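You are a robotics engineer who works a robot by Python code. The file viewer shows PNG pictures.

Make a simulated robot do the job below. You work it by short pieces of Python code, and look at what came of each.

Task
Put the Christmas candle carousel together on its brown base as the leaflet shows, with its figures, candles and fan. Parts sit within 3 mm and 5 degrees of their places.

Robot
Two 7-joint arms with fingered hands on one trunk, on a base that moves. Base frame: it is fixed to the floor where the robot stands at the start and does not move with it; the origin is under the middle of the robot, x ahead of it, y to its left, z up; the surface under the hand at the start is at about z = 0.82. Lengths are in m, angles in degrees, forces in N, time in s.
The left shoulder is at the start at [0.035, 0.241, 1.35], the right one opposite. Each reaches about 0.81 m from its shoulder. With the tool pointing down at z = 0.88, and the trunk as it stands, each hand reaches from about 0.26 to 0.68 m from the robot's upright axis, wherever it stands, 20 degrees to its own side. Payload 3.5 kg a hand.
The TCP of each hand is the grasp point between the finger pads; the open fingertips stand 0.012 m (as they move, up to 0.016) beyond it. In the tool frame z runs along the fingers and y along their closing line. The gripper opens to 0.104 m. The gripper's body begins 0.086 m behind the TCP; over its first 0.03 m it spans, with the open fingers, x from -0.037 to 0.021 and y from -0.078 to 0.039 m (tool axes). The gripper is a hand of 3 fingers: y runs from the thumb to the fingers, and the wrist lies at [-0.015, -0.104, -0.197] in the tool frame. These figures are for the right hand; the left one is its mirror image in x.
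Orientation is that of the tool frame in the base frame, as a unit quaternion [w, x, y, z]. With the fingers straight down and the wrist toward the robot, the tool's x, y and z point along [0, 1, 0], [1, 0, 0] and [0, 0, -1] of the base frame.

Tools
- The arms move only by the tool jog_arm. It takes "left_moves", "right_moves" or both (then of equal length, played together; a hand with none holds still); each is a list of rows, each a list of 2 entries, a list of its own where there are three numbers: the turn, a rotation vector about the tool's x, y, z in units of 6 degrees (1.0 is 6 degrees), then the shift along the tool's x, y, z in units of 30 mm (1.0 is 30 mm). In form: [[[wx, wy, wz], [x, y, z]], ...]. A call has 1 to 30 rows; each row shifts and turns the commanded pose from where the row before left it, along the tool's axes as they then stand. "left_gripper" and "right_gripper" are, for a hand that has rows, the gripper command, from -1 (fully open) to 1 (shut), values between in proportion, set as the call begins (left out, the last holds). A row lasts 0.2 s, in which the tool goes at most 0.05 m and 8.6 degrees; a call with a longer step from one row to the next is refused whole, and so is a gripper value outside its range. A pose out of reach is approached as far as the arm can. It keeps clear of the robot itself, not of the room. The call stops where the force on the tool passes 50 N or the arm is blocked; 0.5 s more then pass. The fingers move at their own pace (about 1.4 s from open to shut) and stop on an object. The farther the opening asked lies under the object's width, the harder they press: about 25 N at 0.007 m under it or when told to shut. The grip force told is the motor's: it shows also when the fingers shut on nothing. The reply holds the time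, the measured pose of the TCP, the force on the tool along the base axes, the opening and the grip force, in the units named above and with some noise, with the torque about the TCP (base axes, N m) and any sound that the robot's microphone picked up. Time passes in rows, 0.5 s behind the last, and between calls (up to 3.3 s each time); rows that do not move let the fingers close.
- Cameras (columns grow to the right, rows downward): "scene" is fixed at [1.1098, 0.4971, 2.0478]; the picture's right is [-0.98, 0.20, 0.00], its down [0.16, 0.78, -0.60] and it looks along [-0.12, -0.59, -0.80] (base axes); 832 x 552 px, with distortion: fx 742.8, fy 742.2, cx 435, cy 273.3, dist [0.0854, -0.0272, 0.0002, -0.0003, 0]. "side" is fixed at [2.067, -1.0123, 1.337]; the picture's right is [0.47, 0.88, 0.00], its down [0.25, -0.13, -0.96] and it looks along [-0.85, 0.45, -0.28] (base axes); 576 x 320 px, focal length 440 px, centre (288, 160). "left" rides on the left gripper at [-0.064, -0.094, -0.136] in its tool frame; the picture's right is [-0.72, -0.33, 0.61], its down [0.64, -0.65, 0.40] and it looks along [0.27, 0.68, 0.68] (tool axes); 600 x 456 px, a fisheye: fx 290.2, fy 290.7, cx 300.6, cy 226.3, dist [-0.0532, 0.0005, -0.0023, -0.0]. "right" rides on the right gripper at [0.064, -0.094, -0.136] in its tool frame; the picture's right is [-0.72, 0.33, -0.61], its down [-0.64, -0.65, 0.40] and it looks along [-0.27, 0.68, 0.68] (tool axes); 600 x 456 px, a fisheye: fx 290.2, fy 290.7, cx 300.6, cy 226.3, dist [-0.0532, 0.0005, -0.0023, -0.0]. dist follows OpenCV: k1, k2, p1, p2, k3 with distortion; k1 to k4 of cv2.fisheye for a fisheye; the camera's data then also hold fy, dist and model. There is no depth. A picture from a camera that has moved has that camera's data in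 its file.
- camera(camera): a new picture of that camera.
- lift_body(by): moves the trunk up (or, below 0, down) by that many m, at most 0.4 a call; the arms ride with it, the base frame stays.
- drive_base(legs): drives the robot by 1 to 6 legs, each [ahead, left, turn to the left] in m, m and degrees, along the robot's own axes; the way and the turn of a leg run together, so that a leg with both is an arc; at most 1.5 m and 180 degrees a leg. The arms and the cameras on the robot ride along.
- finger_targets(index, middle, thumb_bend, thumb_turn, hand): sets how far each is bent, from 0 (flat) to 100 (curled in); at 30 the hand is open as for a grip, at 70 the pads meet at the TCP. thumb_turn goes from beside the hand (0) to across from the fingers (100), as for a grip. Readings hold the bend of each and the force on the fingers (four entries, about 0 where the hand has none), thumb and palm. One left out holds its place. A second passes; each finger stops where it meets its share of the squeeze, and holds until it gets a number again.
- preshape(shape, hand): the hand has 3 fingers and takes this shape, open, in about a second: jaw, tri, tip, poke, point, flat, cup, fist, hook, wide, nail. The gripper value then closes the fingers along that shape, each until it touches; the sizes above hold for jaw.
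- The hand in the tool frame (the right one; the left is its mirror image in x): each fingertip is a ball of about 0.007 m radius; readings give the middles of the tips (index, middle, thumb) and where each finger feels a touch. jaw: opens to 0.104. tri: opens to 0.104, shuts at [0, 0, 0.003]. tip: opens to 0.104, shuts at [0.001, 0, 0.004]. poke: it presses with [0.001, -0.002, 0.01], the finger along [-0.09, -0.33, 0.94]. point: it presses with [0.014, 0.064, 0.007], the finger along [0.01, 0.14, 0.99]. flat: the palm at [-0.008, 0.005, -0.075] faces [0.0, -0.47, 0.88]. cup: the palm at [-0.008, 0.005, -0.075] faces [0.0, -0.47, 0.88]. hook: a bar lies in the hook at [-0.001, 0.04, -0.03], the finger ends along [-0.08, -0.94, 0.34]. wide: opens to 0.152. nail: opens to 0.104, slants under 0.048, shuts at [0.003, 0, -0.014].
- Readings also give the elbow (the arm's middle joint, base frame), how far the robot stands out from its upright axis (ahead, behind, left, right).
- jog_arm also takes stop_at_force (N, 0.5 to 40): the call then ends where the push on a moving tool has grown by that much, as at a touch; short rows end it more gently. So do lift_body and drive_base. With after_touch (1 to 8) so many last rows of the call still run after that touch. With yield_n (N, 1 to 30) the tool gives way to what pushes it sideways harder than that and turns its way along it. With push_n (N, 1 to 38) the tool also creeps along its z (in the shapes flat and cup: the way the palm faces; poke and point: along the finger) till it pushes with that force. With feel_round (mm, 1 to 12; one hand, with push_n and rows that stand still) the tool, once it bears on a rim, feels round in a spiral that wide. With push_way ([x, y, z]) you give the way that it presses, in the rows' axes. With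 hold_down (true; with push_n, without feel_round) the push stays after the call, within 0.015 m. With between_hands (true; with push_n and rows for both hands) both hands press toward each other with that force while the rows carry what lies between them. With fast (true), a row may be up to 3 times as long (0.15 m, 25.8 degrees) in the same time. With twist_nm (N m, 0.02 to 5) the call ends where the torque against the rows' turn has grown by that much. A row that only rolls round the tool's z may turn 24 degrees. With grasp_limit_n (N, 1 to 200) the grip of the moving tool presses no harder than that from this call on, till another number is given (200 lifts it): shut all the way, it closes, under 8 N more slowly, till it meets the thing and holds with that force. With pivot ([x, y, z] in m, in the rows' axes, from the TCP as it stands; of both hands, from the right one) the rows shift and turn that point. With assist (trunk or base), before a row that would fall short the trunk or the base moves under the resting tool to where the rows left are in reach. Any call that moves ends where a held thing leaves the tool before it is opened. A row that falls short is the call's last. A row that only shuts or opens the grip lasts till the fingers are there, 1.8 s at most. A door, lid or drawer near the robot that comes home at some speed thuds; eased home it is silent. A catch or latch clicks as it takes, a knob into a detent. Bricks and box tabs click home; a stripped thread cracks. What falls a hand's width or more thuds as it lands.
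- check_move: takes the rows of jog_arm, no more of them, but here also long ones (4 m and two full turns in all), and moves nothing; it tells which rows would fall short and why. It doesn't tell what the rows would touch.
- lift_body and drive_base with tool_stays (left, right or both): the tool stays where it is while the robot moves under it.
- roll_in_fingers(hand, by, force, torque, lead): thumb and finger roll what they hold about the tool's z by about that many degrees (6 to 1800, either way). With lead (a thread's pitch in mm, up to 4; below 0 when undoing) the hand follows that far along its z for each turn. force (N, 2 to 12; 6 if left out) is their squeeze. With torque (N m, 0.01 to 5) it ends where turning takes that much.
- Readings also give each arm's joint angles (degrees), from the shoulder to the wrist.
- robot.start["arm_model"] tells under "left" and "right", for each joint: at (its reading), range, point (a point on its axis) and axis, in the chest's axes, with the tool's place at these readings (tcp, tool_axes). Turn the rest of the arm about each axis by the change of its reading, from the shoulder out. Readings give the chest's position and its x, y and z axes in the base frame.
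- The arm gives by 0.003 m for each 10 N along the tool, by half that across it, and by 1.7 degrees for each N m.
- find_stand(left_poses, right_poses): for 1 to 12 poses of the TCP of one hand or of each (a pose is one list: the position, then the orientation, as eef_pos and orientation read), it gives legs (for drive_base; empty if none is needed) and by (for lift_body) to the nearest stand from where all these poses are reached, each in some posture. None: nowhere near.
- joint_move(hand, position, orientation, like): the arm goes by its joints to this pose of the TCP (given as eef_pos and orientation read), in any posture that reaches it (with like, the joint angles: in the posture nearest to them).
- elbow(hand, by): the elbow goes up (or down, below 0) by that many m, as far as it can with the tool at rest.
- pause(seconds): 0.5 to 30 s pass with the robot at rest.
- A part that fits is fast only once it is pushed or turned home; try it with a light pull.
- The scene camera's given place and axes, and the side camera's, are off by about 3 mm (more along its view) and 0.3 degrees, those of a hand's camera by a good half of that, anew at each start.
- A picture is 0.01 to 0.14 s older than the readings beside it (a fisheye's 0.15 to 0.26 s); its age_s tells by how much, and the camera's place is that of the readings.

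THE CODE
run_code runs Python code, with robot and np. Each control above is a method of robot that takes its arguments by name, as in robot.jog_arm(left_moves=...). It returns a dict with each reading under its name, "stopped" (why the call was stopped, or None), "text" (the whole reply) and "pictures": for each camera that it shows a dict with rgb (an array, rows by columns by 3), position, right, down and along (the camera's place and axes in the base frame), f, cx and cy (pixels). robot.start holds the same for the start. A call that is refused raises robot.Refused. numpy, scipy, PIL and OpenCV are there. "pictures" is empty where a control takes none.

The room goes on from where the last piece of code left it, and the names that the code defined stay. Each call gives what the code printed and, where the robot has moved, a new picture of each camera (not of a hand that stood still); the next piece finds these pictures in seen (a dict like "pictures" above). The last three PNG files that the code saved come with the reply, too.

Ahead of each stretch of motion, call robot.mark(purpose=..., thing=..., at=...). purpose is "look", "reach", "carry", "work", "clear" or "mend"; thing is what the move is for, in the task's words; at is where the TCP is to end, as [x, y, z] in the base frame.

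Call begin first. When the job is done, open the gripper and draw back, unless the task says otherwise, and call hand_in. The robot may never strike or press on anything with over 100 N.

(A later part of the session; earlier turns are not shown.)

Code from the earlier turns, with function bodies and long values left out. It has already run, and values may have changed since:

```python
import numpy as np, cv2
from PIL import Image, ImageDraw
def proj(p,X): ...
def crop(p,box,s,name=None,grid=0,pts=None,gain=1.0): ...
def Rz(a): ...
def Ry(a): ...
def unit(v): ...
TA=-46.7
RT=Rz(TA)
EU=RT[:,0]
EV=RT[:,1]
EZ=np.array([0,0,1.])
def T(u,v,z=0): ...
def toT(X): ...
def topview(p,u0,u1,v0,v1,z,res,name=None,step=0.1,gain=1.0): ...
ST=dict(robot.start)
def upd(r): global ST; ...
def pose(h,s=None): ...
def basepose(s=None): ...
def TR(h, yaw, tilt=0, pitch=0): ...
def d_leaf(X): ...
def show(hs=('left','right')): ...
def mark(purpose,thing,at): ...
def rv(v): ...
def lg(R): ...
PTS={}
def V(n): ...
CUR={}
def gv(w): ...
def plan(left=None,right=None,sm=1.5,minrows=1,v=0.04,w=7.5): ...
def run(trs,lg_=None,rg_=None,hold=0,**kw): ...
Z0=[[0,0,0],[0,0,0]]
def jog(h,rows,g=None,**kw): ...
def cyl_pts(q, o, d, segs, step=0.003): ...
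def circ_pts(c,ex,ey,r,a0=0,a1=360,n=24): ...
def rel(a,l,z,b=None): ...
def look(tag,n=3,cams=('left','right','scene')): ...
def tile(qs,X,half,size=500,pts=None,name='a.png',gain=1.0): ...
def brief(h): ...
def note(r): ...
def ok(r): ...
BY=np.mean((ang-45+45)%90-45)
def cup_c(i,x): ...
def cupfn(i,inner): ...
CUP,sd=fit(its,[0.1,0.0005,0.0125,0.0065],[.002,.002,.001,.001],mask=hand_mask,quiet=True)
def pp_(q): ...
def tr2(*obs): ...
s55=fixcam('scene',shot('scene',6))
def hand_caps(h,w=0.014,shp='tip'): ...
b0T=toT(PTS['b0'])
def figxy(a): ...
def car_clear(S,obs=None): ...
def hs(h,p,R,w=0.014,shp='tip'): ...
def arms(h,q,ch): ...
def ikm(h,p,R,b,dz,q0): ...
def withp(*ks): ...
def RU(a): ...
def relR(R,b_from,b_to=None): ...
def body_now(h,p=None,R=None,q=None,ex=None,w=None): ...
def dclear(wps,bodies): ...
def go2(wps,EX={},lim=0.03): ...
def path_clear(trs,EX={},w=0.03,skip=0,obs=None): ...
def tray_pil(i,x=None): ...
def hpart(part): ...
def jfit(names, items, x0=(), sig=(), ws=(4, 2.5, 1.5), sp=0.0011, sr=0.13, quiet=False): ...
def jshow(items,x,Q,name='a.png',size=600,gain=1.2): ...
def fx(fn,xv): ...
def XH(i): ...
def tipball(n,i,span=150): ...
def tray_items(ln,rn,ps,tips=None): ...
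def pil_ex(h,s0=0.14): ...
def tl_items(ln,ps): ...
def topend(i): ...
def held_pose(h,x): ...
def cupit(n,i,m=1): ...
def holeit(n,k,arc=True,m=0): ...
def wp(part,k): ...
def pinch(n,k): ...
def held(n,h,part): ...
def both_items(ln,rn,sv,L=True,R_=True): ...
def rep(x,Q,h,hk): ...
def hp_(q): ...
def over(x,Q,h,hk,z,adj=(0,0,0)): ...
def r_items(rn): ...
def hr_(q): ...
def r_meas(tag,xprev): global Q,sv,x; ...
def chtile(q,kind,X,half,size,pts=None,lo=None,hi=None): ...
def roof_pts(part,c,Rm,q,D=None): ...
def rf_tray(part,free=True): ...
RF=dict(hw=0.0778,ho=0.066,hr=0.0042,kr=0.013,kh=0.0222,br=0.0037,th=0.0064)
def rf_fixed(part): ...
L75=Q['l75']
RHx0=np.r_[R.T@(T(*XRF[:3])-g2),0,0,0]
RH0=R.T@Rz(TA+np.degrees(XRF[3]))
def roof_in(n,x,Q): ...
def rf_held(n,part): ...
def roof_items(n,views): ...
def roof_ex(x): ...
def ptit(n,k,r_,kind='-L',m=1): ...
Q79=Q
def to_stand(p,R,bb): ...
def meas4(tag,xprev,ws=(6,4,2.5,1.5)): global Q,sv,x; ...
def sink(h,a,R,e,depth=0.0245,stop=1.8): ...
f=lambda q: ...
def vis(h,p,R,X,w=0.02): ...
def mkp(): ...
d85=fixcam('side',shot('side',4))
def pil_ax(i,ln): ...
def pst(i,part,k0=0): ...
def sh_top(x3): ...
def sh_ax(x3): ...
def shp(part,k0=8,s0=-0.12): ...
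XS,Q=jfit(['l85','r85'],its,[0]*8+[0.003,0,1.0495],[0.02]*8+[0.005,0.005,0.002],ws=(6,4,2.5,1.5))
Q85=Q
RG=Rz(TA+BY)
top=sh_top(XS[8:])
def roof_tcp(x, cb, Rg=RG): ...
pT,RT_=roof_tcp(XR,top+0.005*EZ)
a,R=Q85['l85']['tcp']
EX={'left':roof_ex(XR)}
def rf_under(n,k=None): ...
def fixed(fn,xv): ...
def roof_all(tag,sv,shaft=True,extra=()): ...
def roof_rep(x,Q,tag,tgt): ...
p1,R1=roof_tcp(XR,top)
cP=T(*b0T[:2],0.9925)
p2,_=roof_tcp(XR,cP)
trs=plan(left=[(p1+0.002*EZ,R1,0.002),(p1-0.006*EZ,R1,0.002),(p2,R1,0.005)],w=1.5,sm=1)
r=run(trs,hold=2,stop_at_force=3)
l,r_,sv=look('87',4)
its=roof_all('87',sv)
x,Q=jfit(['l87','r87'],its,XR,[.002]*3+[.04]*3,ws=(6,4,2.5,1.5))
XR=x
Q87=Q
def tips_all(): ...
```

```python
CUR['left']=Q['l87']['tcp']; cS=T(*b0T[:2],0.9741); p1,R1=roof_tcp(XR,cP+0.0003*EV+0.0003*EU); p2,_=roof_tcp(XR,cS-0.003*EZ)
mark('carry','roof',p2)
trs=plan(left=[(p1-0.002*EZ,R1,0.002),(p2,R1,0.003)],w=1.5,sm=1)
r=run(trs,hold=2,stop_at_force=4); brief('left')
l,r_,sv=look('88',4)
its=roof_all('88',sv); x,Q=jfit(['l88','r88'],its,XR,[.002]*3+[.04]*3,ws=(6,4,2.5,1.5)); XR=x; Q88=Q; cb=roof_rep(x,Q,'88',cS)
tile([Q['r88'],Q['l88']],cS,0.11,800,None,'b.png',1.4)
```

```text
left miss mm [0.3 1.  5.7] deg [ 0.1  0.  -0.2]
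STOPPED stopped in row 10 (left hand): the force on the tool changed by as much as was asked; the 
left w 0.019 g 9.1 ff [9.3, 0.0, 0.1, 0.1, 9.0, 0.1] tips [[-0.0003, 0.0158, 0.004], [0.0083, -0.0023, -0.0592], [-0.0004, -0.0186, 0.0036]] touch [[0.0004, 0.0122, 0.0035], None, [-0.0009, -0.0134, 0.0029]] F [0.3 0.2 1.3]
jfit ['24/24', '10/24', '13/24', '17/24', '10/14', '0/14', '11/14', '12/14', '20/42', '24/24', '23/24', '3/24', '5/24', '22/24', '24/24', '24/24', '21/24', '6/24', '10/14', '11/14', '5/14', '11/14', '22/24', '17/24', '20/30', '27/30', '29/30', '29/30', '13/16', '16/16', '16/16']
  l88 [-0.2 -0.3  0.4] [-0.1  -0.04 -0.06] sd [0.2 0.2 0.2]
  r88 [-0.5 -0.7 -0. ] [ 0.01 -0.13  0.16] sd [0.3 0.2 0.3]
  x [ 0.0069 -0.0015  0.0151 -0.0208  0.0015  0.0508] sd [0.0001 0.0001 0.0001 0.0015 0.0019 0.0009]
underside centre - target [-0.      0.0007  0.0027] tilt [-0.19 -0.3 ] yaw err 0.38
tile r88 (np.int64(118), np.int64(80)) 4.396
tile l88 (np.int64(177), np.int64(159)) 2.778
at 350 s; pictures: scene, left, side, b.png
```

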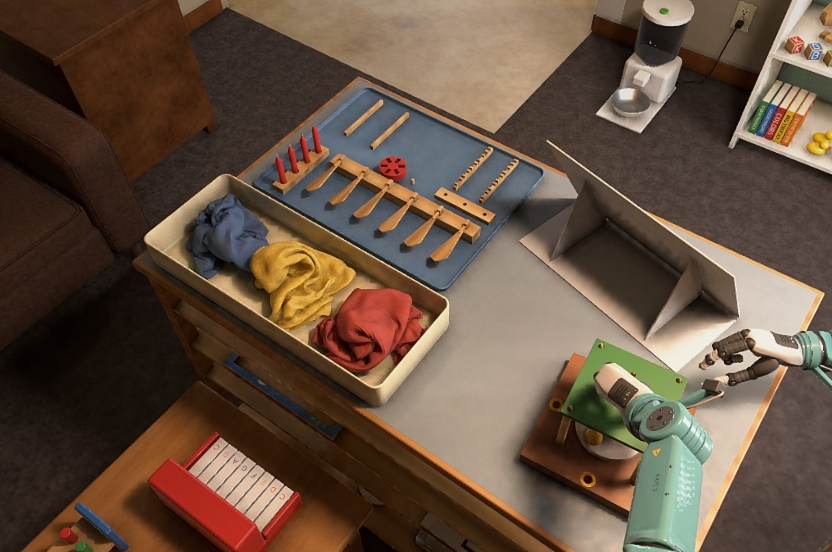

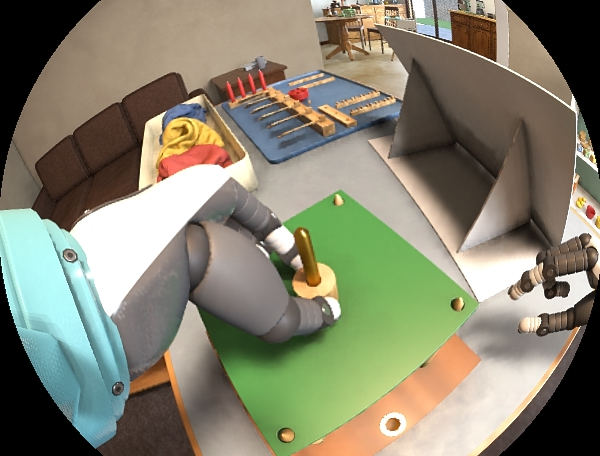

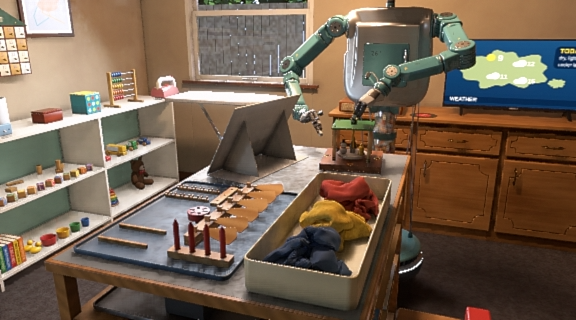

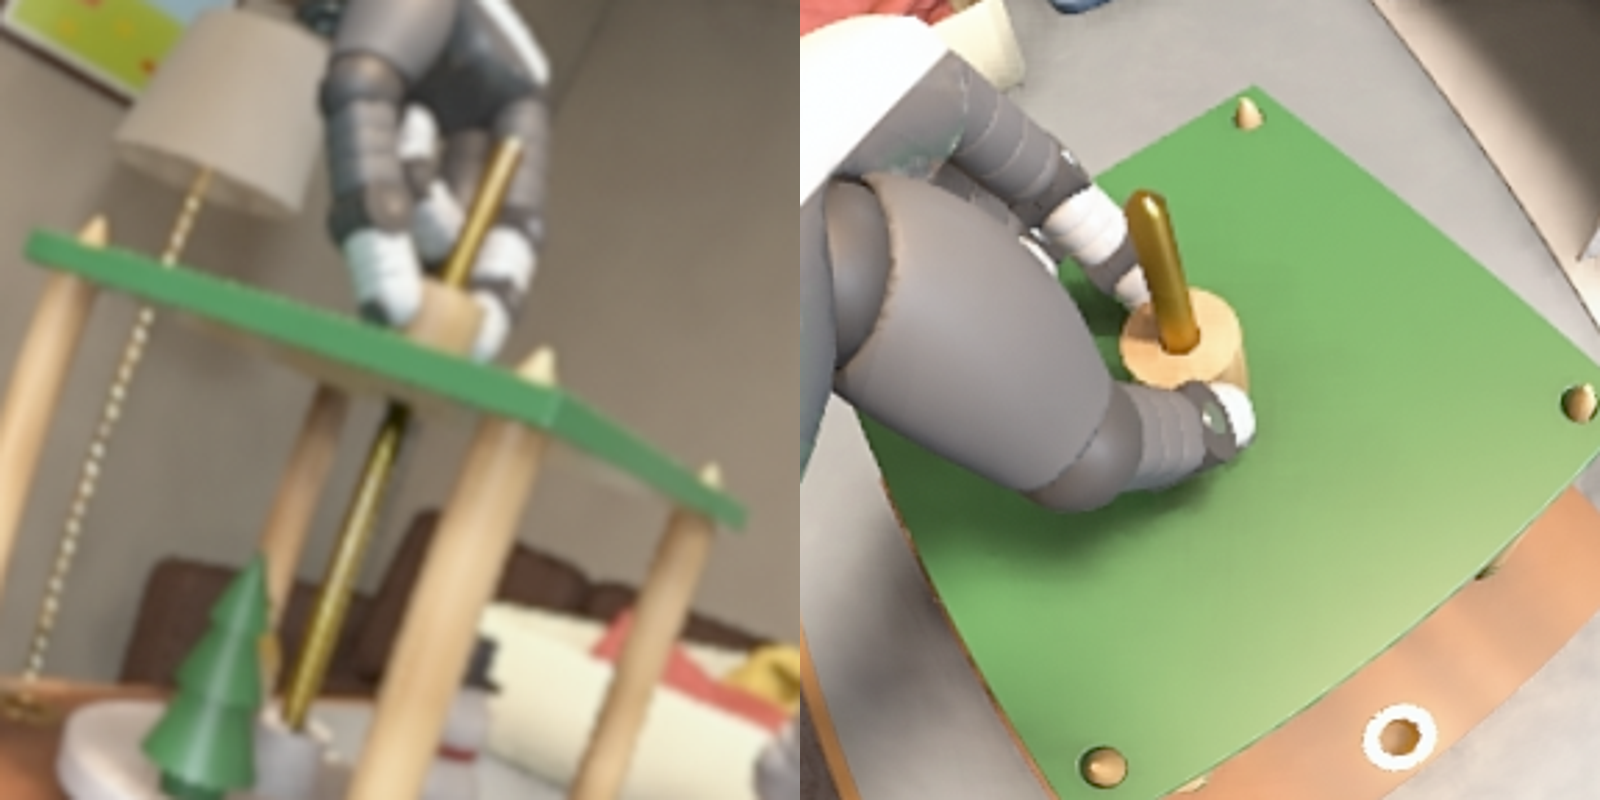

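```python
q=Q['r88']; ts=[]
for k in('bp3','bp2','bp4','bp1'):
    X=T(*toT(PTS[k])[:2],0.976); uv=proj(q,X).round().astype(int); h_=16
    pts=np.array([T(*toT(PTS[k])[:2],z) for z in(0.970,0.9741,0.9768,0.9896)])
    ts.append(np.array(crop(q,(uv[0]-h_,uv[1]-h_,uv[0]+h_,uv[1]+h_),450/(2*h_),None,0,proj(q,pts),1.5).resize((450,450))))
Image.fromarray(np.hstack(ts)).save('a.png')
q=Q87['r87']; ts=[]
for k in('bp3','bp2','bp4','bp1'):
    X=T(*toT(PTS[k])[:2],0.976); uv=proj(q,X).round().astype(int); h_=16
    pts=np.array([T(*toT(PTS[k])[:2],z) for z in(0.970,0.9741,0.9768,0.9896)])
    ts.append(np.array(crop(q,(uv[0]-h_,uv[1]-h_,uv[0]+h_,uv[1]+h_),450/(2*h_),None,0,proj(q,pts),1.5).resize((450,450))))
Image.fromarray(np.hstack(ts)).save('b.png')
```

```text
at 350 s; pictures: a.png, b.png
```

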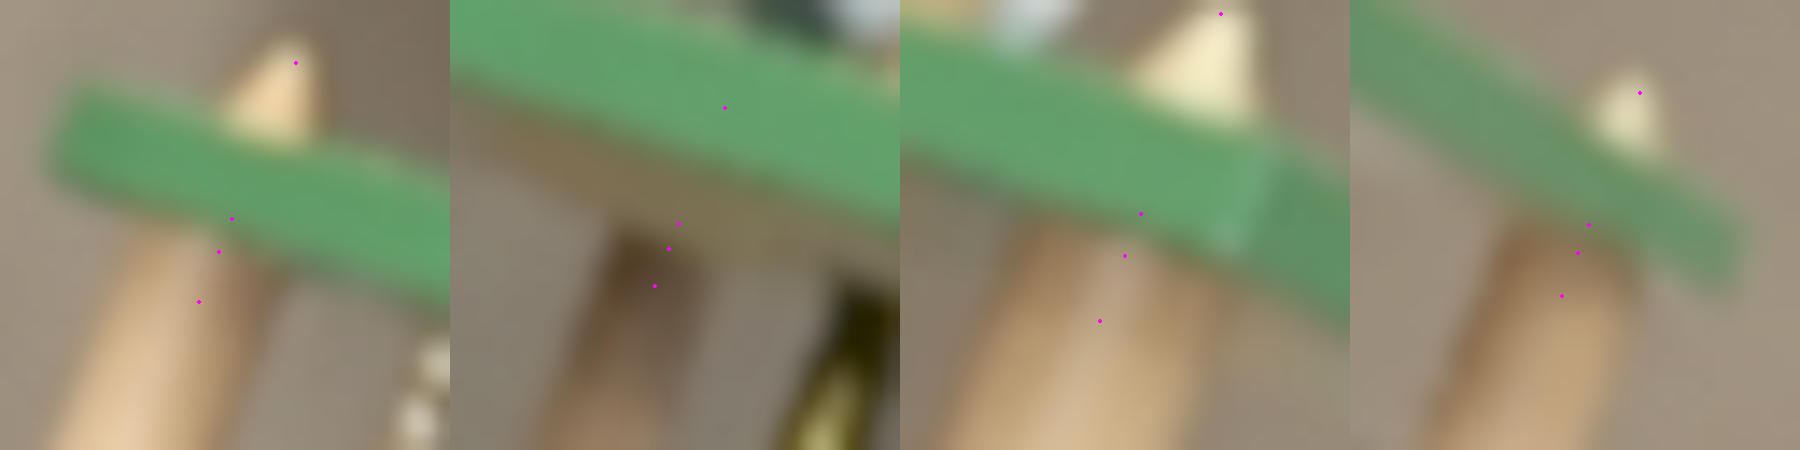

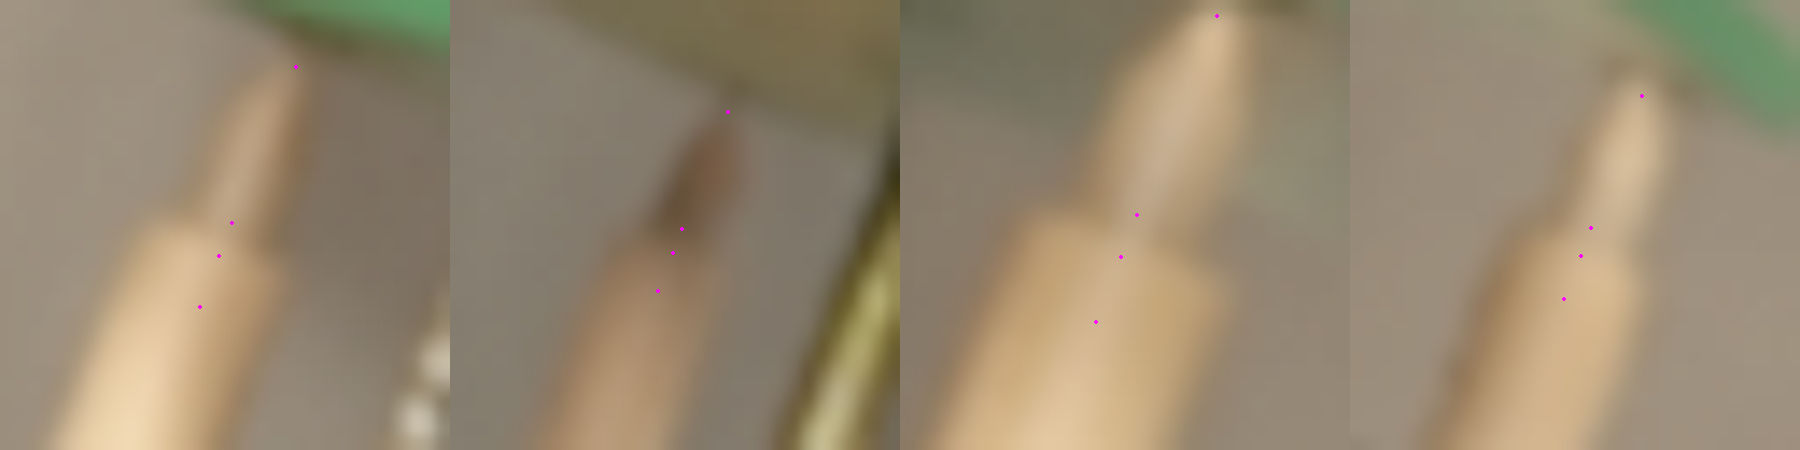

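```python
R79=Q79['r79']; L79=Q79['l79']; L76=jfit(['l76'],roof_items('l76',['l76']),RHx0,[.002]*3+[.04]*3,ws=(4,),quiet=True)[1]['l76']
tile([L75,R79,L79,s55],T(1.07,0.36,0.88),0.1,450,np.array([T(1.07,v,z) for v in(0.30,0.34,0.38,0.42) for z in(0.85,0.90,0.92)]),'a.png',1.2)
tile([L75,R79],T(1.07,0.32,0.88),0.06,800,None,'b.png',1.2)
```

```text
tile l75 (np.int64(157), np.int64(35)) 2.812
tile r79 (np.int64(247), np.int64(316)) 4.167
tile l79 (np.int64(372), np.int64(90)) 5.625
tile s55 (np.int64(252), np.int64(114)) 5.0
tile l75 (np.int64(194), np.int64(70)) 7.407
tile r79 (np.int64(254), np.int64(339)) 11.429
at 350 s; pictures: a.png, b.png
```

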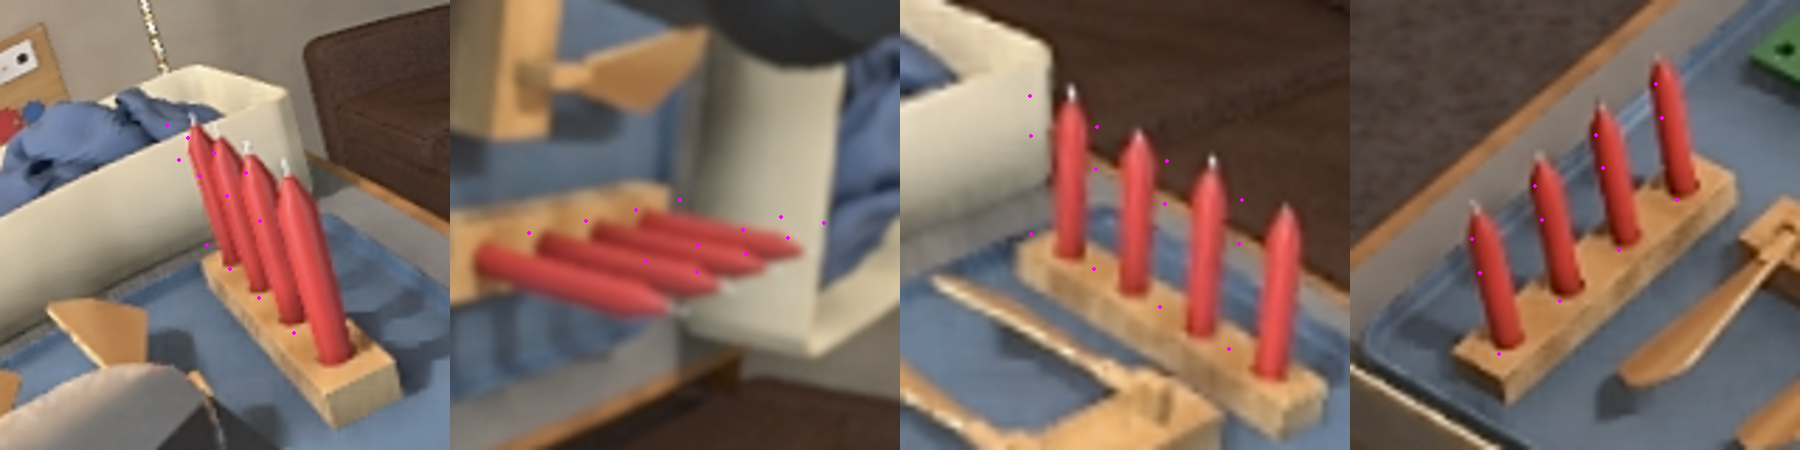

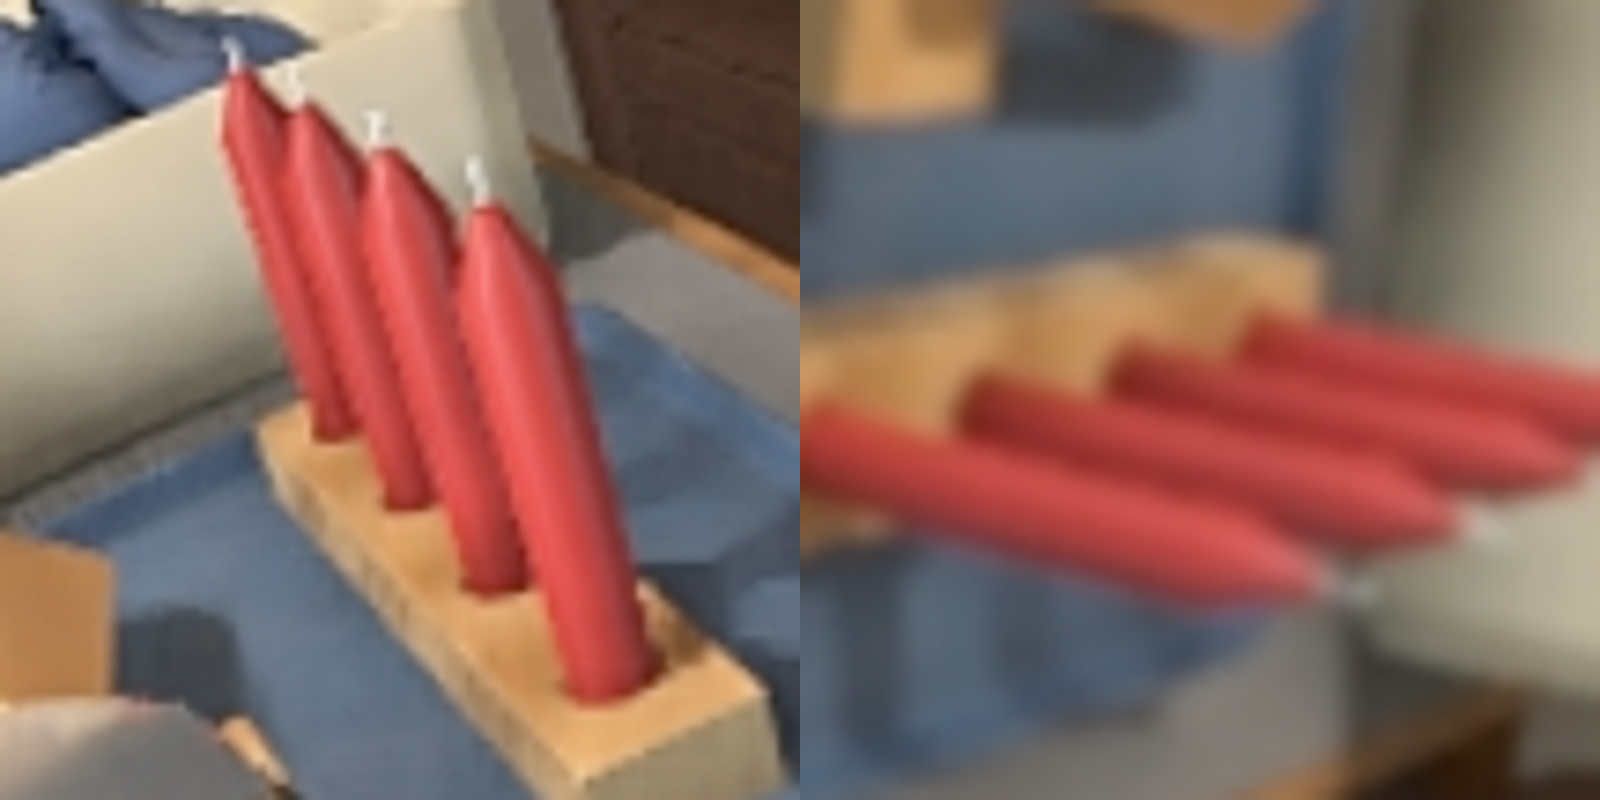

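```python
tl_=[(487,208),(384,150),(303,103),(239,70)]; t9=[(1286,208),(1213,170),(1138,136),(1072,101)]; ts_=[(1661,58),(1601,106),(1539,155),(1477,211)]
CT=[tr2((L75,(194+a_[0]/7.407,70+a_[1]/7.407)),(L79,(372+(b_[0]-900)/5.625,90+b_[1]/5.625)),(s55,(252+(c_[0]-1350)/5,114+c_[1]/5))) for a_,b_,c_ in zip(tl_,t9,ts_)]
tr2((L75,(194+607/7.407,70+672/7.407)),(L79,(372+(1271-900)/5.625,90+371/5.625)),(s55,(252+(1683-1350)/5,114+187/5)))
CD=dict(r=0.0065,ch=0.011,rt=0.002)
def cand_pts(q,top,d,part,D=None,s0=-0.06,s1=None):
    D=CD if D is None else D
    if part=='body': return cyl_pts(q,top,d,[(s0,-D['ch']-0.002 if s1 is None else s1,D['r'],D['r'])],0.002)
    if part=='cone': return cyl_pts(q,top,d,[(-D['ch']+0.0012,-0.001,D['r']-0.0012*(D['r']-D['rt'])/D['ch'],D['rt']+0.001*(D['r']-D['rt'])/D['ch'])],0.0012)
    if part=='tip': return top[None],d[None],unit(np.cross(d,top-q['position']))[None]
def cfn(i,part):
    def fn(x,q,Q): return cand_pts(q,T(x[4+4*i],x[5+4*i],x[0]),unit(EZ+x[6+4*i]*EU+x[7+4*i]*EV),part,dict(r=x[1],ch=x[2],rt=x[3]))
    return fn
its=[]
for i in range(4):
    for n in('l79',s55)+(('l75','r79') if i==0 else()): its+=[(n,'RG',cfn(i,p_),0,1 if isinstance(n,str) else 0.6) for p_ in('body','cone','tip')]
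x0=[np.mean([c[2] for c in CT]),0.0065,0.011,0.002]+sum([[*toT(c)[:2],0,0] for c in CT],[])
x,Q=jfit(['l75','l79','r79'],its,x0,[.002,.001,.003,.001]+[.002,.002,.03,.03]*4,ws=(3,2,1.5)); jshow(its,x,Q,size=450); XC=x
```

```text
tri [1.0801 0.2842 0.918 ] miss mm [0.6, 1.4, 0.9]
tri [1.0804 0.3235 0.9181] miss mm [0.9, 1.2, 0.5]
tri [1.0803 0.3638 0.9182] miss mm [0.5, 0.3, 0.7]
tri [1.0806 0.4042 0.9179] miss mm [0.7, 1.4, 0.7]
tri [1.0799 0.2845 0.8416] miss mm [0.8, 2.2, 1.9]
Traceback (most recent call last):
  File "code115", line 23, in jfit
    s_=least_squares(g,z,x_scale=sg,max_nfev=25); z=s_.x
  File "code115", line 22, in g
    r_=f(z); r_=np.sign(r_)*1.3*np.sqrt(np.log1p((r_/1.3)**2)); return np.r_[r_,(z-z0)/sg]
  File "code115", line 20, in f
    def f(z): return np.concatenate([p/0.55*(it[4] if len(it)>4 else 1) for p,it in zip(parts(z),items)])
                                                                                        ~~~~~^^^
  File "code115", line 19, in parts
    Q=views(z); return [((proj(getq(it,Q),it[2](z[:nx],getq(it,Q),Q)[0])-e[0])*e[1]).sum(1)[e[2]] for it,e in zip(items,E)]
                          ~~~~~~~~~~~~~~~~~~~~~~~~~~~~~~~~~~~~~~~~~~~~~~^~~~~
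ValueError: operands could not be broadcast together with shapes (52,2) (48,2)
at 350 s; pictures: none, as the robot has not moved
```

```python
def cyl_n(q,o,d,s0,s1,r0,r1,n):
    s=np.linspace(s0,s1,n); r=np.linspace(r0,r1,n); X=o+np.outer(s,d); m=np.cross(d,X-q['position']); m/=np.linalg.norm(m,axis=1)[:,None]
    return np.vstack([X+m*r[:,None],X-m*r[:,None]]),np.vstack([m,-m]),np.tile(d,(2*n,1))
def cand_pts(q,top,d,part,D=None,s0=-0.06,s1=None,n=20):
    D=CD if D is None else D; k=(D['r']-D['rt'])/D['ch']
    if part=='body': return cyl_n(q,top,d,s0,-D['ch']-0.002 if s1 is None else s1,D['r'],D['r'],n)
    if part=='cone': return cyl_n(q,top,d,-D['ch']+0.0012,-0.001,D['r']-0.0012*k,D['rt']+0.001*k,7)
    if part=='tip': return top[None],d[None],unit(np.cross(d,top-q['position']))[None]
x,Q=jfit(['l75','l79','r79'],its,x0,[.002,.001,.003,.001]+[.002,.002,.03,.03]*4,ws=(3,2,1.5)); jshow(its,x,Q,size=450); XC=x
# floor map on the +v side, from the scene camera and the left camera
Image.fromarray(np.hstack([np.array(topview(q,-0.7,1.0,0.6,1.9,z,0.003,None,0.1,1.6)) for q,z in((s55,0.0),(s55,0.45))])).save('b.png')
Image.fromarray(np.hstack([np.array(topview(q,-0.7,1.0,0.6,1.9,0,0.003,None,0.1,1.6)) for q in(Q85['l85'],V('l72'),V('l74'))])).save('c.png')
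```

```text
jfit ['40/40', '14/14', '1/1', '37/40', '14/14', '0/1', '36/40', '3/14', '1/1', '37/40', '14/14', '1/1', '40/40', '14/14', '1/1', '36/40', '14/14', '1/1', '40/40', '14/14', '1/1', '36/40', '14/14', '1/1', '40/40', '14/14', '1/1', '37/40', '14/14', '0/1']
  l75 [-1.2  0.6 -0.9] [ 0.    0.01 -0.06] sd [1.  0.7 0.8]
  l79 [ 0.5 -0.6 -0. ] [ 0.07 -0.02  0.06] sd [1.1 0.9 0.9]
  r79 [-0.2 -0.1  0. ] [ 0.01 -0.   -0.02] sd [1.  0.8 0.9]
  x [ 0.9181  0.0065  0.0025  0.0013  1.0808  0.2844  0.0003  0.0077  1.0805  0.3243 -0.0035  0.0064  1.0805  0.3643 -0.0032  0.0055  1.0807  0.4044
  0.0003  0.007 ] sd [0.0007 0.0001 0.0002 0.0002 0.0005 0.0005 0.0055 0.01   0.0006 0.0005 0.0121 0.0102 0.0006 0.0005 0.012  0.0106 0.0006 0.0005 0.0118 0.0108]
at 350 s; pictures: a.png, b.png, c.png
```

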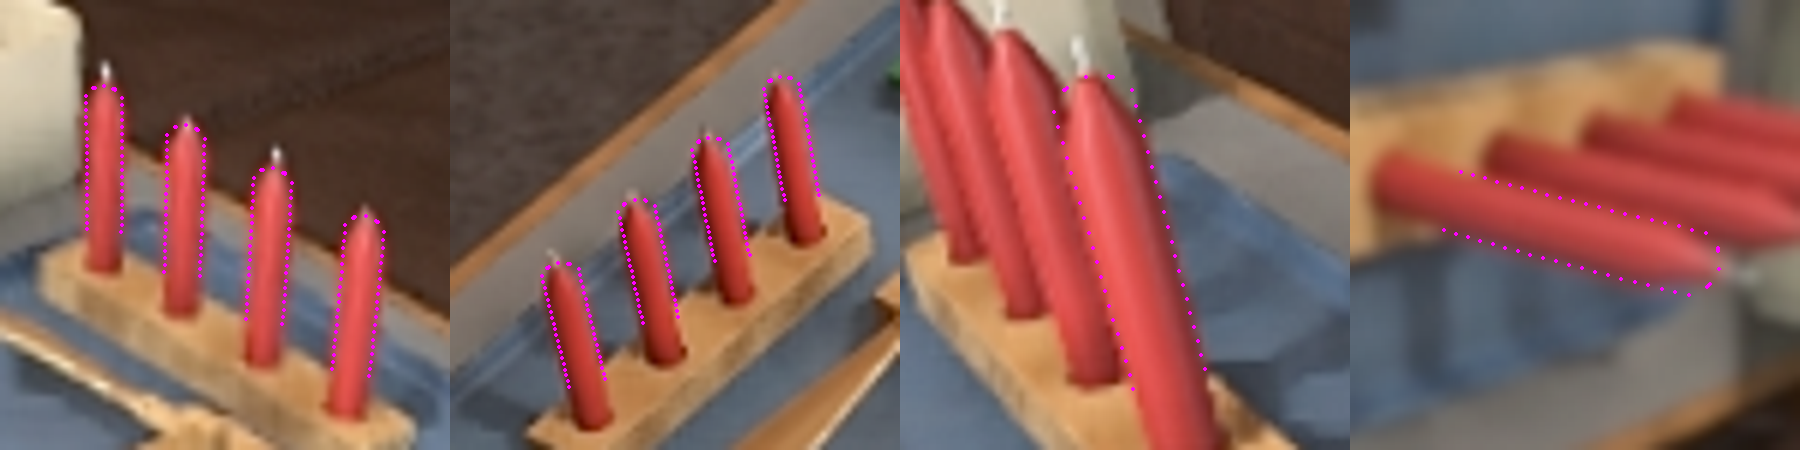

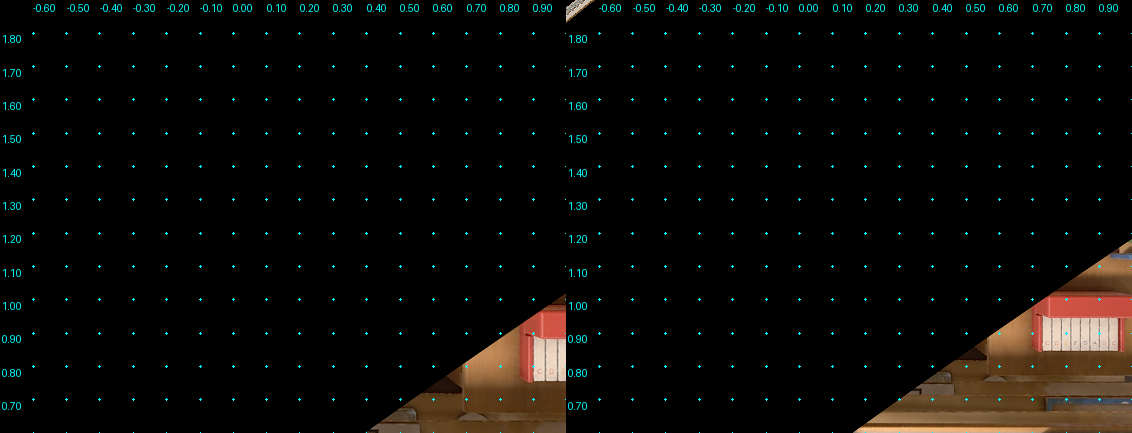

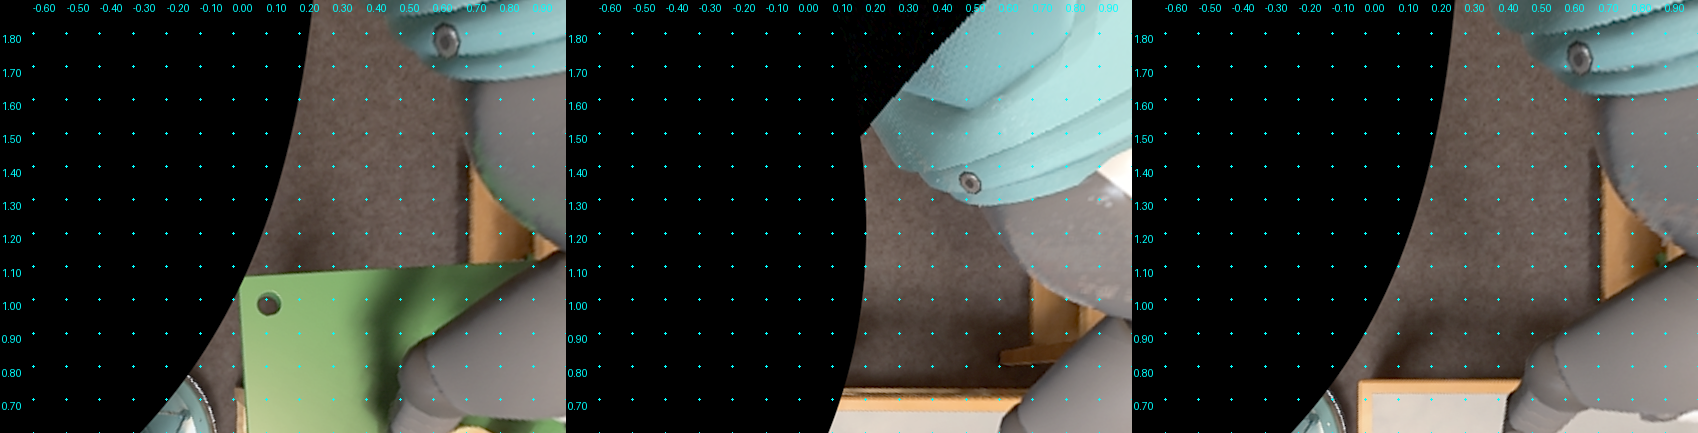

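```python
CAND=[T(1.0806,0.2844+0.04*i,0.918) for i in range(4)]; CD=dict(r=0.0062,ch=0.011,rt=0.002)
def chest_at(b,dz=0):
    R=Rz(b[2]+TA); k=max(0,-dz); return T(b[0],b[1],1.3515+dz)+R@np.array([0.0146+0.19*k,0,0]), R@Ry(2.35+28*k)
OBST=withp('bp1','bp3','bp4'); _car=car_clear if 'roofc' not in globals() else _car; roofc=True
def car_clear(S,obs=None):
    o=_car(S,obs); X=(S[:,:3]-PTS['b0'])@Rz(TA+BY); X[:,2]+=PTS['b0'][2]
    o['roof']=float((np.linalg.norm(np.maximum(0,np.maximum(np.array([-0.078,-0.078,0.975])-X,X-np.array([0.078,0.078,0.983]))),axis=1)-S[:,3]).min()); return o
qn={'left':np.array([0,10,-30,90,0,-20,70.]),'right':np.array([0,10,-30,90,0,-20,70.])}
for dz in(-0.08,-0.12):
  for h,i,bu in(('right',0,1.06),('left',1,1.06),('left',2,1.03),('right',3,1.03),('right',2,1.13),('left',3,1.13),('left',2,1.08),('right',3,1.08)):
    o=[]
    for yw,tl in((45,55),(35,55),(35,70)):
        R=TR(h,90-yw if h=='right' else 90+yw,tl); q,e,m,j=ikm(h,CAND[i]-0.03*EZ,R,(bu,-0.285,90),dz,qn[h]); o.append('%.3f j4=%d m%d(j%d)'%(e,q[3],m,j))
    print(dz,h,i,bu,o)
for h,i,bb,yws in(('left',1,(-0.275,0.535,0),(0,15,30,45)),('right',3,(-0.275,0.535,0),(10,-5,-20,-35)),('left',0,(0.2,1.02,-90),(-90,-75,-60)),('right',2,(0.2,1.02,-90),(-80,-95,-110))):
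    for yw in yws:
        R=TR(h,yw,55); p=cup_c(i,CUP)+0.046*EZ; q,e,m,j=ikm(h,p,R,bb,-0.1,qn[h]); S_=np.vstack([hs(h,p,R,0.026),arms(h,q,chest_at(bb,-0.1))]); c=car_clear(S_); c['leaf']=min(d_leaf(x_[:3])-x_[3] for x_ in S_); c.pop('base')
        print(h,i,yw,'%.3f'%e,q.round().astype(int),'m%d'%m,{k:round(float(v),3) for k,v in c.items() if v<0.04})
Image.fromarray(np.array(topview(d85,-1.6,0.8,0.5,2.0,0,0.003,None,0.2,1.6))).save('a.png')
```

```text
-0.08 right 0 1.06 ['0.000 j4=85 m4(j2)', '0.000 j4=87 m15(j2)', '0.000 j4=81 m15(j2)']
-0.08 left 1 1.06 ['0.000 j4=69 m3(j2)', '0.000 j4=71 m9(j2)', '0.000 j4=65 m7(j2)']
-0.08 left 2 1.03 ['0.000 j4=49 m5(j2)', '0.000 j4=52 m4(j2)', '0.000 j4=45 m0(j2)']
-0.08 right 3 1.03 ['0.000 j4=52 m11(j2)', '0.000 j4=51 m18(j2)', '0.000 j4=42 m20(j2)']
-0.08 right 2 1.13 ['0.000 j4=49 m5(j2)', '0.000 j4=53 m4(j2)', '0.000 j4=46 m1(j2)']
-0.08 left 3 1.13 ['0.000 j4=52 m11(j2)', '0.000 j4=51 m18(j2)', '0.000 j4=42 m20(j2)']
-0.08 left 2 1.08 ['0.000 j4=60 m6(j2)', '0.000 j4=61 m11(j2)', '0.000 j4=54 m10(j2)']
-0.08 right 3 1.08 ['0.000 j4=42 m8(j2)', '0.000 j4=43 m10(j2)', '0.000 j4=34 m10(j2)']
-0.12 right 0 1.06 ['0.000 j4=94 m6(j2)', '0.000 j4=96 m16(j2)', '0.000 j4=91 m16(j2)']
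-0.12 left 1 1.06 ['0.000 j4=79 m3(j2)', '0.000 j4=81 m10(j2)', '0.000 j4=77 m8(j2)']
-0.12 left 2 1.03 ['0.000 j4=62 m3(j2)', '0.000 j4=65 m6(j2)', '0.000 j4=61 m2(j2)']
-0.12 right 3 1.03 ['0.000 j4=65 m12(j2)', '0.000 j4=64 m20(j2)', '0.000 j4=59 m21(j2)']
-0.12 right 2 1.13 ['0.000 j4=62 m3(j2)', '0.000 j4=65 m6(j2)', '0.000 j4=61 m2(j2)']
-0.12 left 3 1.13 ['0.000 j4=64 m12(j2)', '0.000 j4=64 m19(j2)', '0.000 j4=59 m20(j2)']
-0.12 left 2 1.08 ['0.000 j4=71 m6(j2)', '0.000 j4=72 m13(j2)', '0.000 j4=68 m12(j2)']
-0.12 right 3 1.08 ['0.000 j4=57 m7(j2)', '0.000 j4=58 m12(j2)', '0.000 j4=53 m11(j2)']
left 1 0 0.000 [ 20  41 -39 104  58 -27  48] m39 {'disc': 0.036, 'bell': 0.039, 'bp2': 0.036}
left 1 15 0.000 [  7  31 -28 113  24 -35  72] m31 {'disc': 0.036, 'bp3': 0.039}
left 1 30 0.000 [ -3  13 -19 117   2 -43  76] m26 {'disc': 0.032, 'bp3': 0.033}
left 1 45 0.000 [-10  -8 -14 118 -20 -42  77] m15 {'disc': 0.029, 'bell': 0.04, 'bp3': 0.025}
right 3 10 0.000 [ 18  24 -17  92  73 -53  13] m46 {'disc': 0.037, 'snow': 0.04, 'bp1': 0.036, 'leaf': -0.05}
right 3 -5 0.000 [ 21  40 -40 103  48 -27  59] m40 {'disc': 0.036, 'bp4': 0.039, 'leaf': -0.002}
right 3 -20 0.000 [  7  26 -25 111  19 -38  73] m33 {'disc': 0.032, 'bp4': 0.033, 'leaf': 0.036}
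right 3 -35 0.000 [ -2   7 -17 115  -4 -44  76] m29 {'disc': 0.029, 'bp4': 0.024}
left 0 -90 0.000 [ 18  38 -34 102  62 -31  41] m41 {'disc': 0.036, 'bp1': 0.036}
left 0 -75 0.000 [  9  32 -29 111  26 -34  72] m33 {'disc': 0.036, 'bp2': 0.039}
left 0 -60 0.000 [ -2  14 -19 116   3 -42  76] m28 {'disc': 0.032, 'bp2': 0.033}
right 2 -80 0.000 [ 20  22 -17  90  72 -53  13] m45 {'disc': 0.037, 'tree': 0.038, 'bp4': 0.037}
right 2 -95 0.000 [ 22  38 -39 101  49 -28  57] m42 {'disc': 0.036, 'tree': 0.036, 'bp3': 0.039}
right 2 -110 0.000 [  9  24 -26 109  19 -38  73] m34 {'disc': 0.032, 'tree': 0.031, 'bp3': 0.033}
at 350 s; pictures: a.png
```

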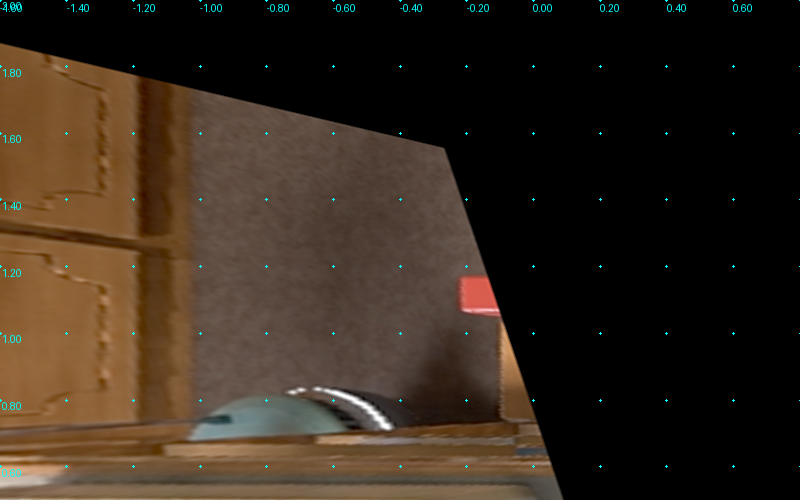

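```python
RCr=TR('right',55,55); RCl=TR('left',125,55); bP=(1.08,-0.285,90)
a,R=Q88['l88']['tcp']; pl,pr=rel(0.385,0.13,1.05),rel(0.385,-0.13,1.05); Rl,Rr=relR(RCl,bP),relR(RCr,bP)
OBST['knob']=(b0T[:2],0.013,1.005)
def mkp():
    CUR['left']=(a,R); return plan(left=[(a-R[:,2]*0.03,R,0.012),(a-R[:,2]*0.065+0.02*EV,R,0.025),(pl,Rl)],right=[(T(0.08,0.40,1.02),rv(lg(Rr@pose('right')[1].T)*0.7)@pose('right')[1],0.02),(pr,Rr,0.02)])
trs=mkp(); path_clear(trs,{},0.04)
print(dclear([(-0.2,-0.41,90),bP],{h:body_now(h,*trs[h][-1],w=0.03) for h in trs}))
```

```text
left ik 0.0000 margin 6 j4 [ 39  58 -88 138 -24 -70 154] knob:5 knob:6 knob:7 knob:15 shaft:26 shaft:40 shaft:55 bp3:60 bp3:63 bp3:73 roof:88 roof:104 roof:120 roof:127
right ik 0.0000 margin 5 j2 [-24 -18   1 138  13 -54  36] base:64 roof:63 roof:60 roof:57 roof:56 roof:57 roof:60 roof:64 roof:63 roof:56 bp4:52 bp4:50 bp4:51 bp4:52
hands 0.157
{'base': 0.035, 'lleaf': 0.072, 'rleaf': 0.099, 'rcar': 0.053}
at 350 s; pictures: none, as the robot has not moved
```

```python
pl,pr=rel(0.39,0.16,1.04),rel(0.39,-0.17,1.04)
mark('clear','roof',pl)
r=jog('left',[Z0],gv(0.04)); brief('left'); assert max(ST['left_finger forces'])<1
trs=mkp(); r=run(trs,gv(0.036),gv(0.028),hold=0); ok(r); show(); print(ST['left_elbow'],ST['right_elbow'])
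dz_=ST['right_elbow'][2]-ST['left_elbow'][2]
if dz_<-0.08: r=upd(robot.elbow(hand='left',by=float(dz_))); note(r); show()
l,r_,sv=look('89',3)
tile([l,r_,sv],T(*b0T[:2],0.94),0.16,600,None,'a.png',1.2)
print(dclear([(-0.2,-0.41,90),bP],{h:body_now(h) for h in trs}))
```

```text
left w 0.0386 g 0.1 ff [0.0, 0.1, 0.1, 0.0, 0.1, 0.1] tips [[-0.0003, 0.0262, 0.0034], [0.0095, -0.0044, -0.0478], [0.0005, -0.028, 0.003]] touch None F [ 0.1 -0.   0.2]
left miss mm [ 0.1 -0.8 -1.3] deg [-0.3  0.   0. ]
right miss mm [ 0.6 -0.9 -0.6] deg [-0.1  0.2 -0.1]
t 355.1 stop None base [-0.285  0.597  0.5  ] chest z 1.3524
left [0.1032 0.7599 1.0387] y [ 0.814  0.581 -0.003] z [ 0.476 -0.67  -0.57 ] w 0.0372 g 0.0 F [0.8 0.8 0.3] q [ 36  64 -85 136 -26 -62 157]
right [0.1067 0.4297 1.0394] y [ 0.823 -0.567 -0.002] z [ 0.463  0.674 -0.576] w 0.0255 g 0.0 F [0.1 0.1 0.8] q [-22  -2   3 136  18 -51  48]
[0.8606, 0.6515, 1.2231] [0.2026, 0.2849, 1.0677]
t 357.5 stop None base [-0.285  0.597  0.5  ] chest z 1.3537
left [0.1031 0.7593 1.0386] y [ 0.815  0.579 -0.005] z [ 0.473 -0.671 -0.571] w 0.0372 g 0.1 F [-0.4  0.6  0.4] q [-22  11  -5 136   9 -48  67]
right [0.1065 0.4294 1.0393] y [ 0.825 -0.565 -0.   ] z [ 0.461  0.675 -0.576] w 0.0255 g 0.0 F [-0.4  0.3 -0.1] q [-22  -2   3 136  18 -51  48]
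tile l89 (np.int64(375), np.int64(234)) 3.093
tile r89 (np.int64(81), np.int64(176)) 2.344
tile s89 (np.int64(511), np.int64(298)) 2.778
{'base': 0.035, 'lleaf': 0.059, 'rleaf': 0.065, 'rcar': 0.053}
at 357 s; pictures: scene, right, left, side, a.png
```

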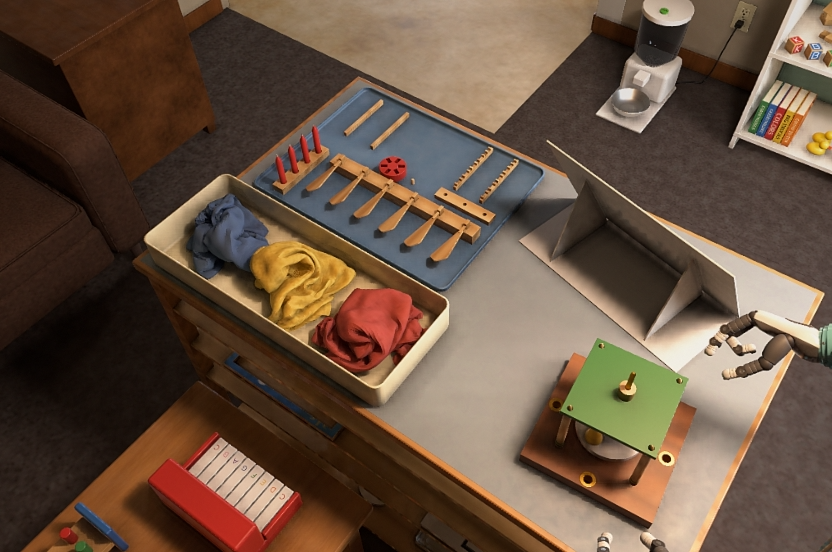

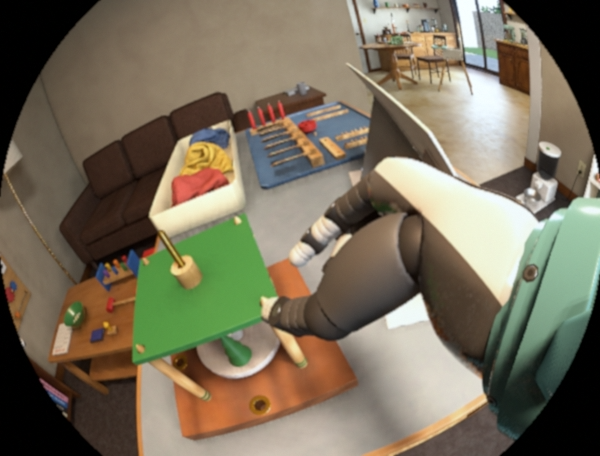

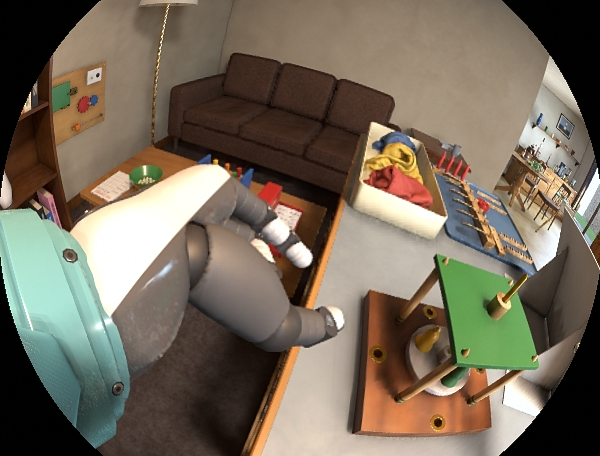

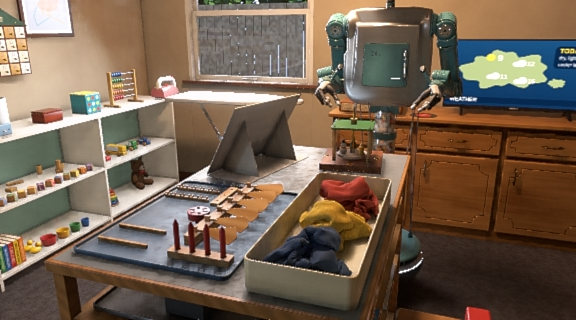

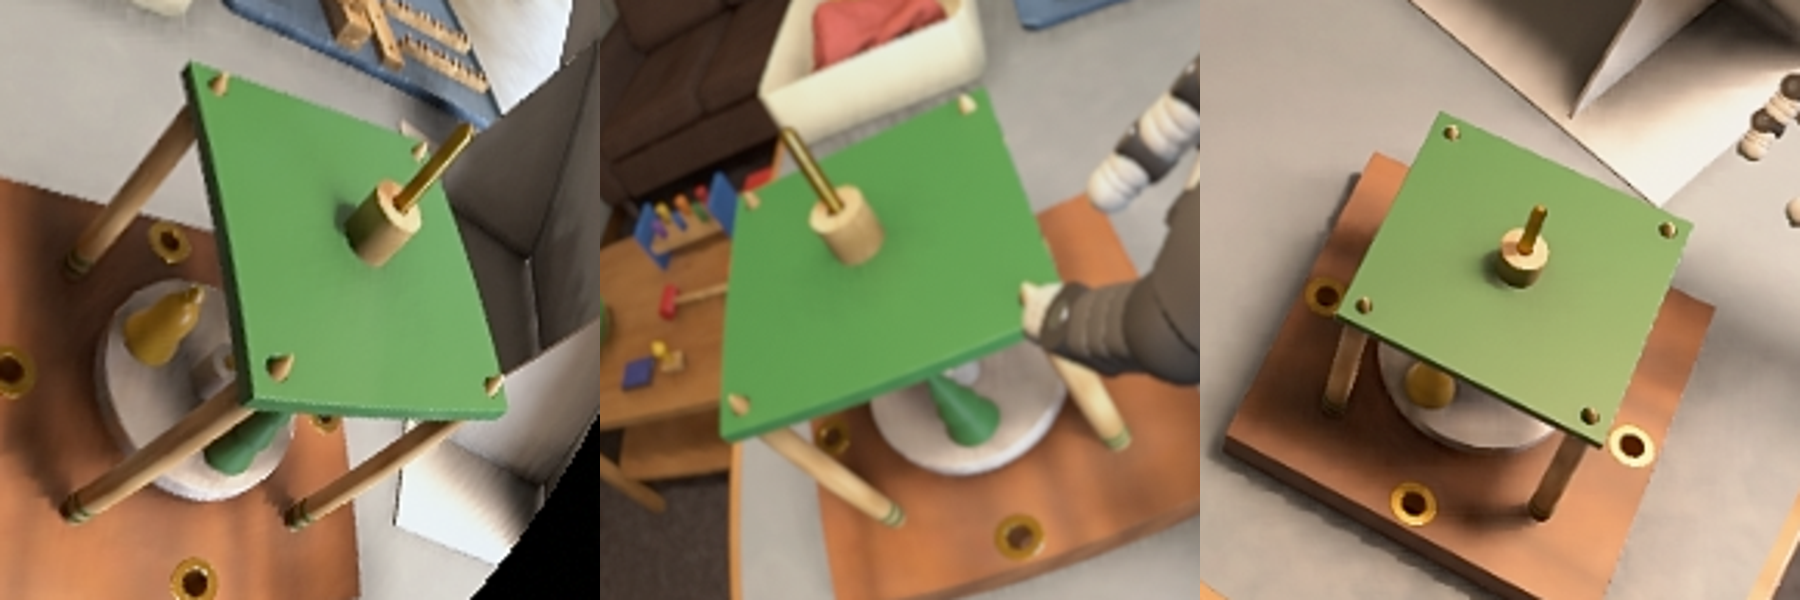

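```python
mark('reach','candle',CAND[0]-0.03*EZ)
r=go2([(-0.2,-0.41,90),(1.075,-0.28,90)]); show()
b=basepose()
for h,i,R in(('right',0,RCr),('left',1,RCl),('left',0,RCl),('right',1,RCr)):
    q,e,m,j=ikm(h,CAND[i]-0.03*EZ,R,b,0,np.array(ST[h+'_joint angles'])); print(h,i,'%.4f'%e,q.round().astype(int),'m%d j%d'%(m,j))
```

```text
{'base': 0.03, 'lleaf': 0.057, 'rleaf': 0.065, 'rcar': 0.053}
{'cut short': 'leg 1'}
base [ 1.08  -0.292 89.8  ]
t 369.5 stop None base [ 1.08  -0.292 89.8  ] chest z 1.3531
left [0.9226 0.0926 1.0388] y [-0.568  0.823 -0.003] z [ 0.676  0.464 -0.572] w 0.0372 g 0.1 F [ 0.6 -0.4  0.6] q [-22  11  -5 136   8 -48  68]
right [1.2541 0.0919 1.0404] y [ 0.575  0.818 -0.004] z [-0.67   0.468 -0.577] w 0.0255 g 0.2 F [ 0.1 -0.1 -0.8] q [-22  -2   3 136  18 -51  48]
right 0 0.0000 [ 18 -23   6  58  -4 -12  45] m0 j2
left 1 0.0001 [ 29 -20   6  43 -16  -7  61] m3 j2
left 0 0.0000 [ 17 -19  -2  59 -15 -13  64] m4 j2
right 1 0.0000 [ 30 -22  12  42  -2  -7  40] m0 j2
at 370 s; pictures: scene, right, left, side
```

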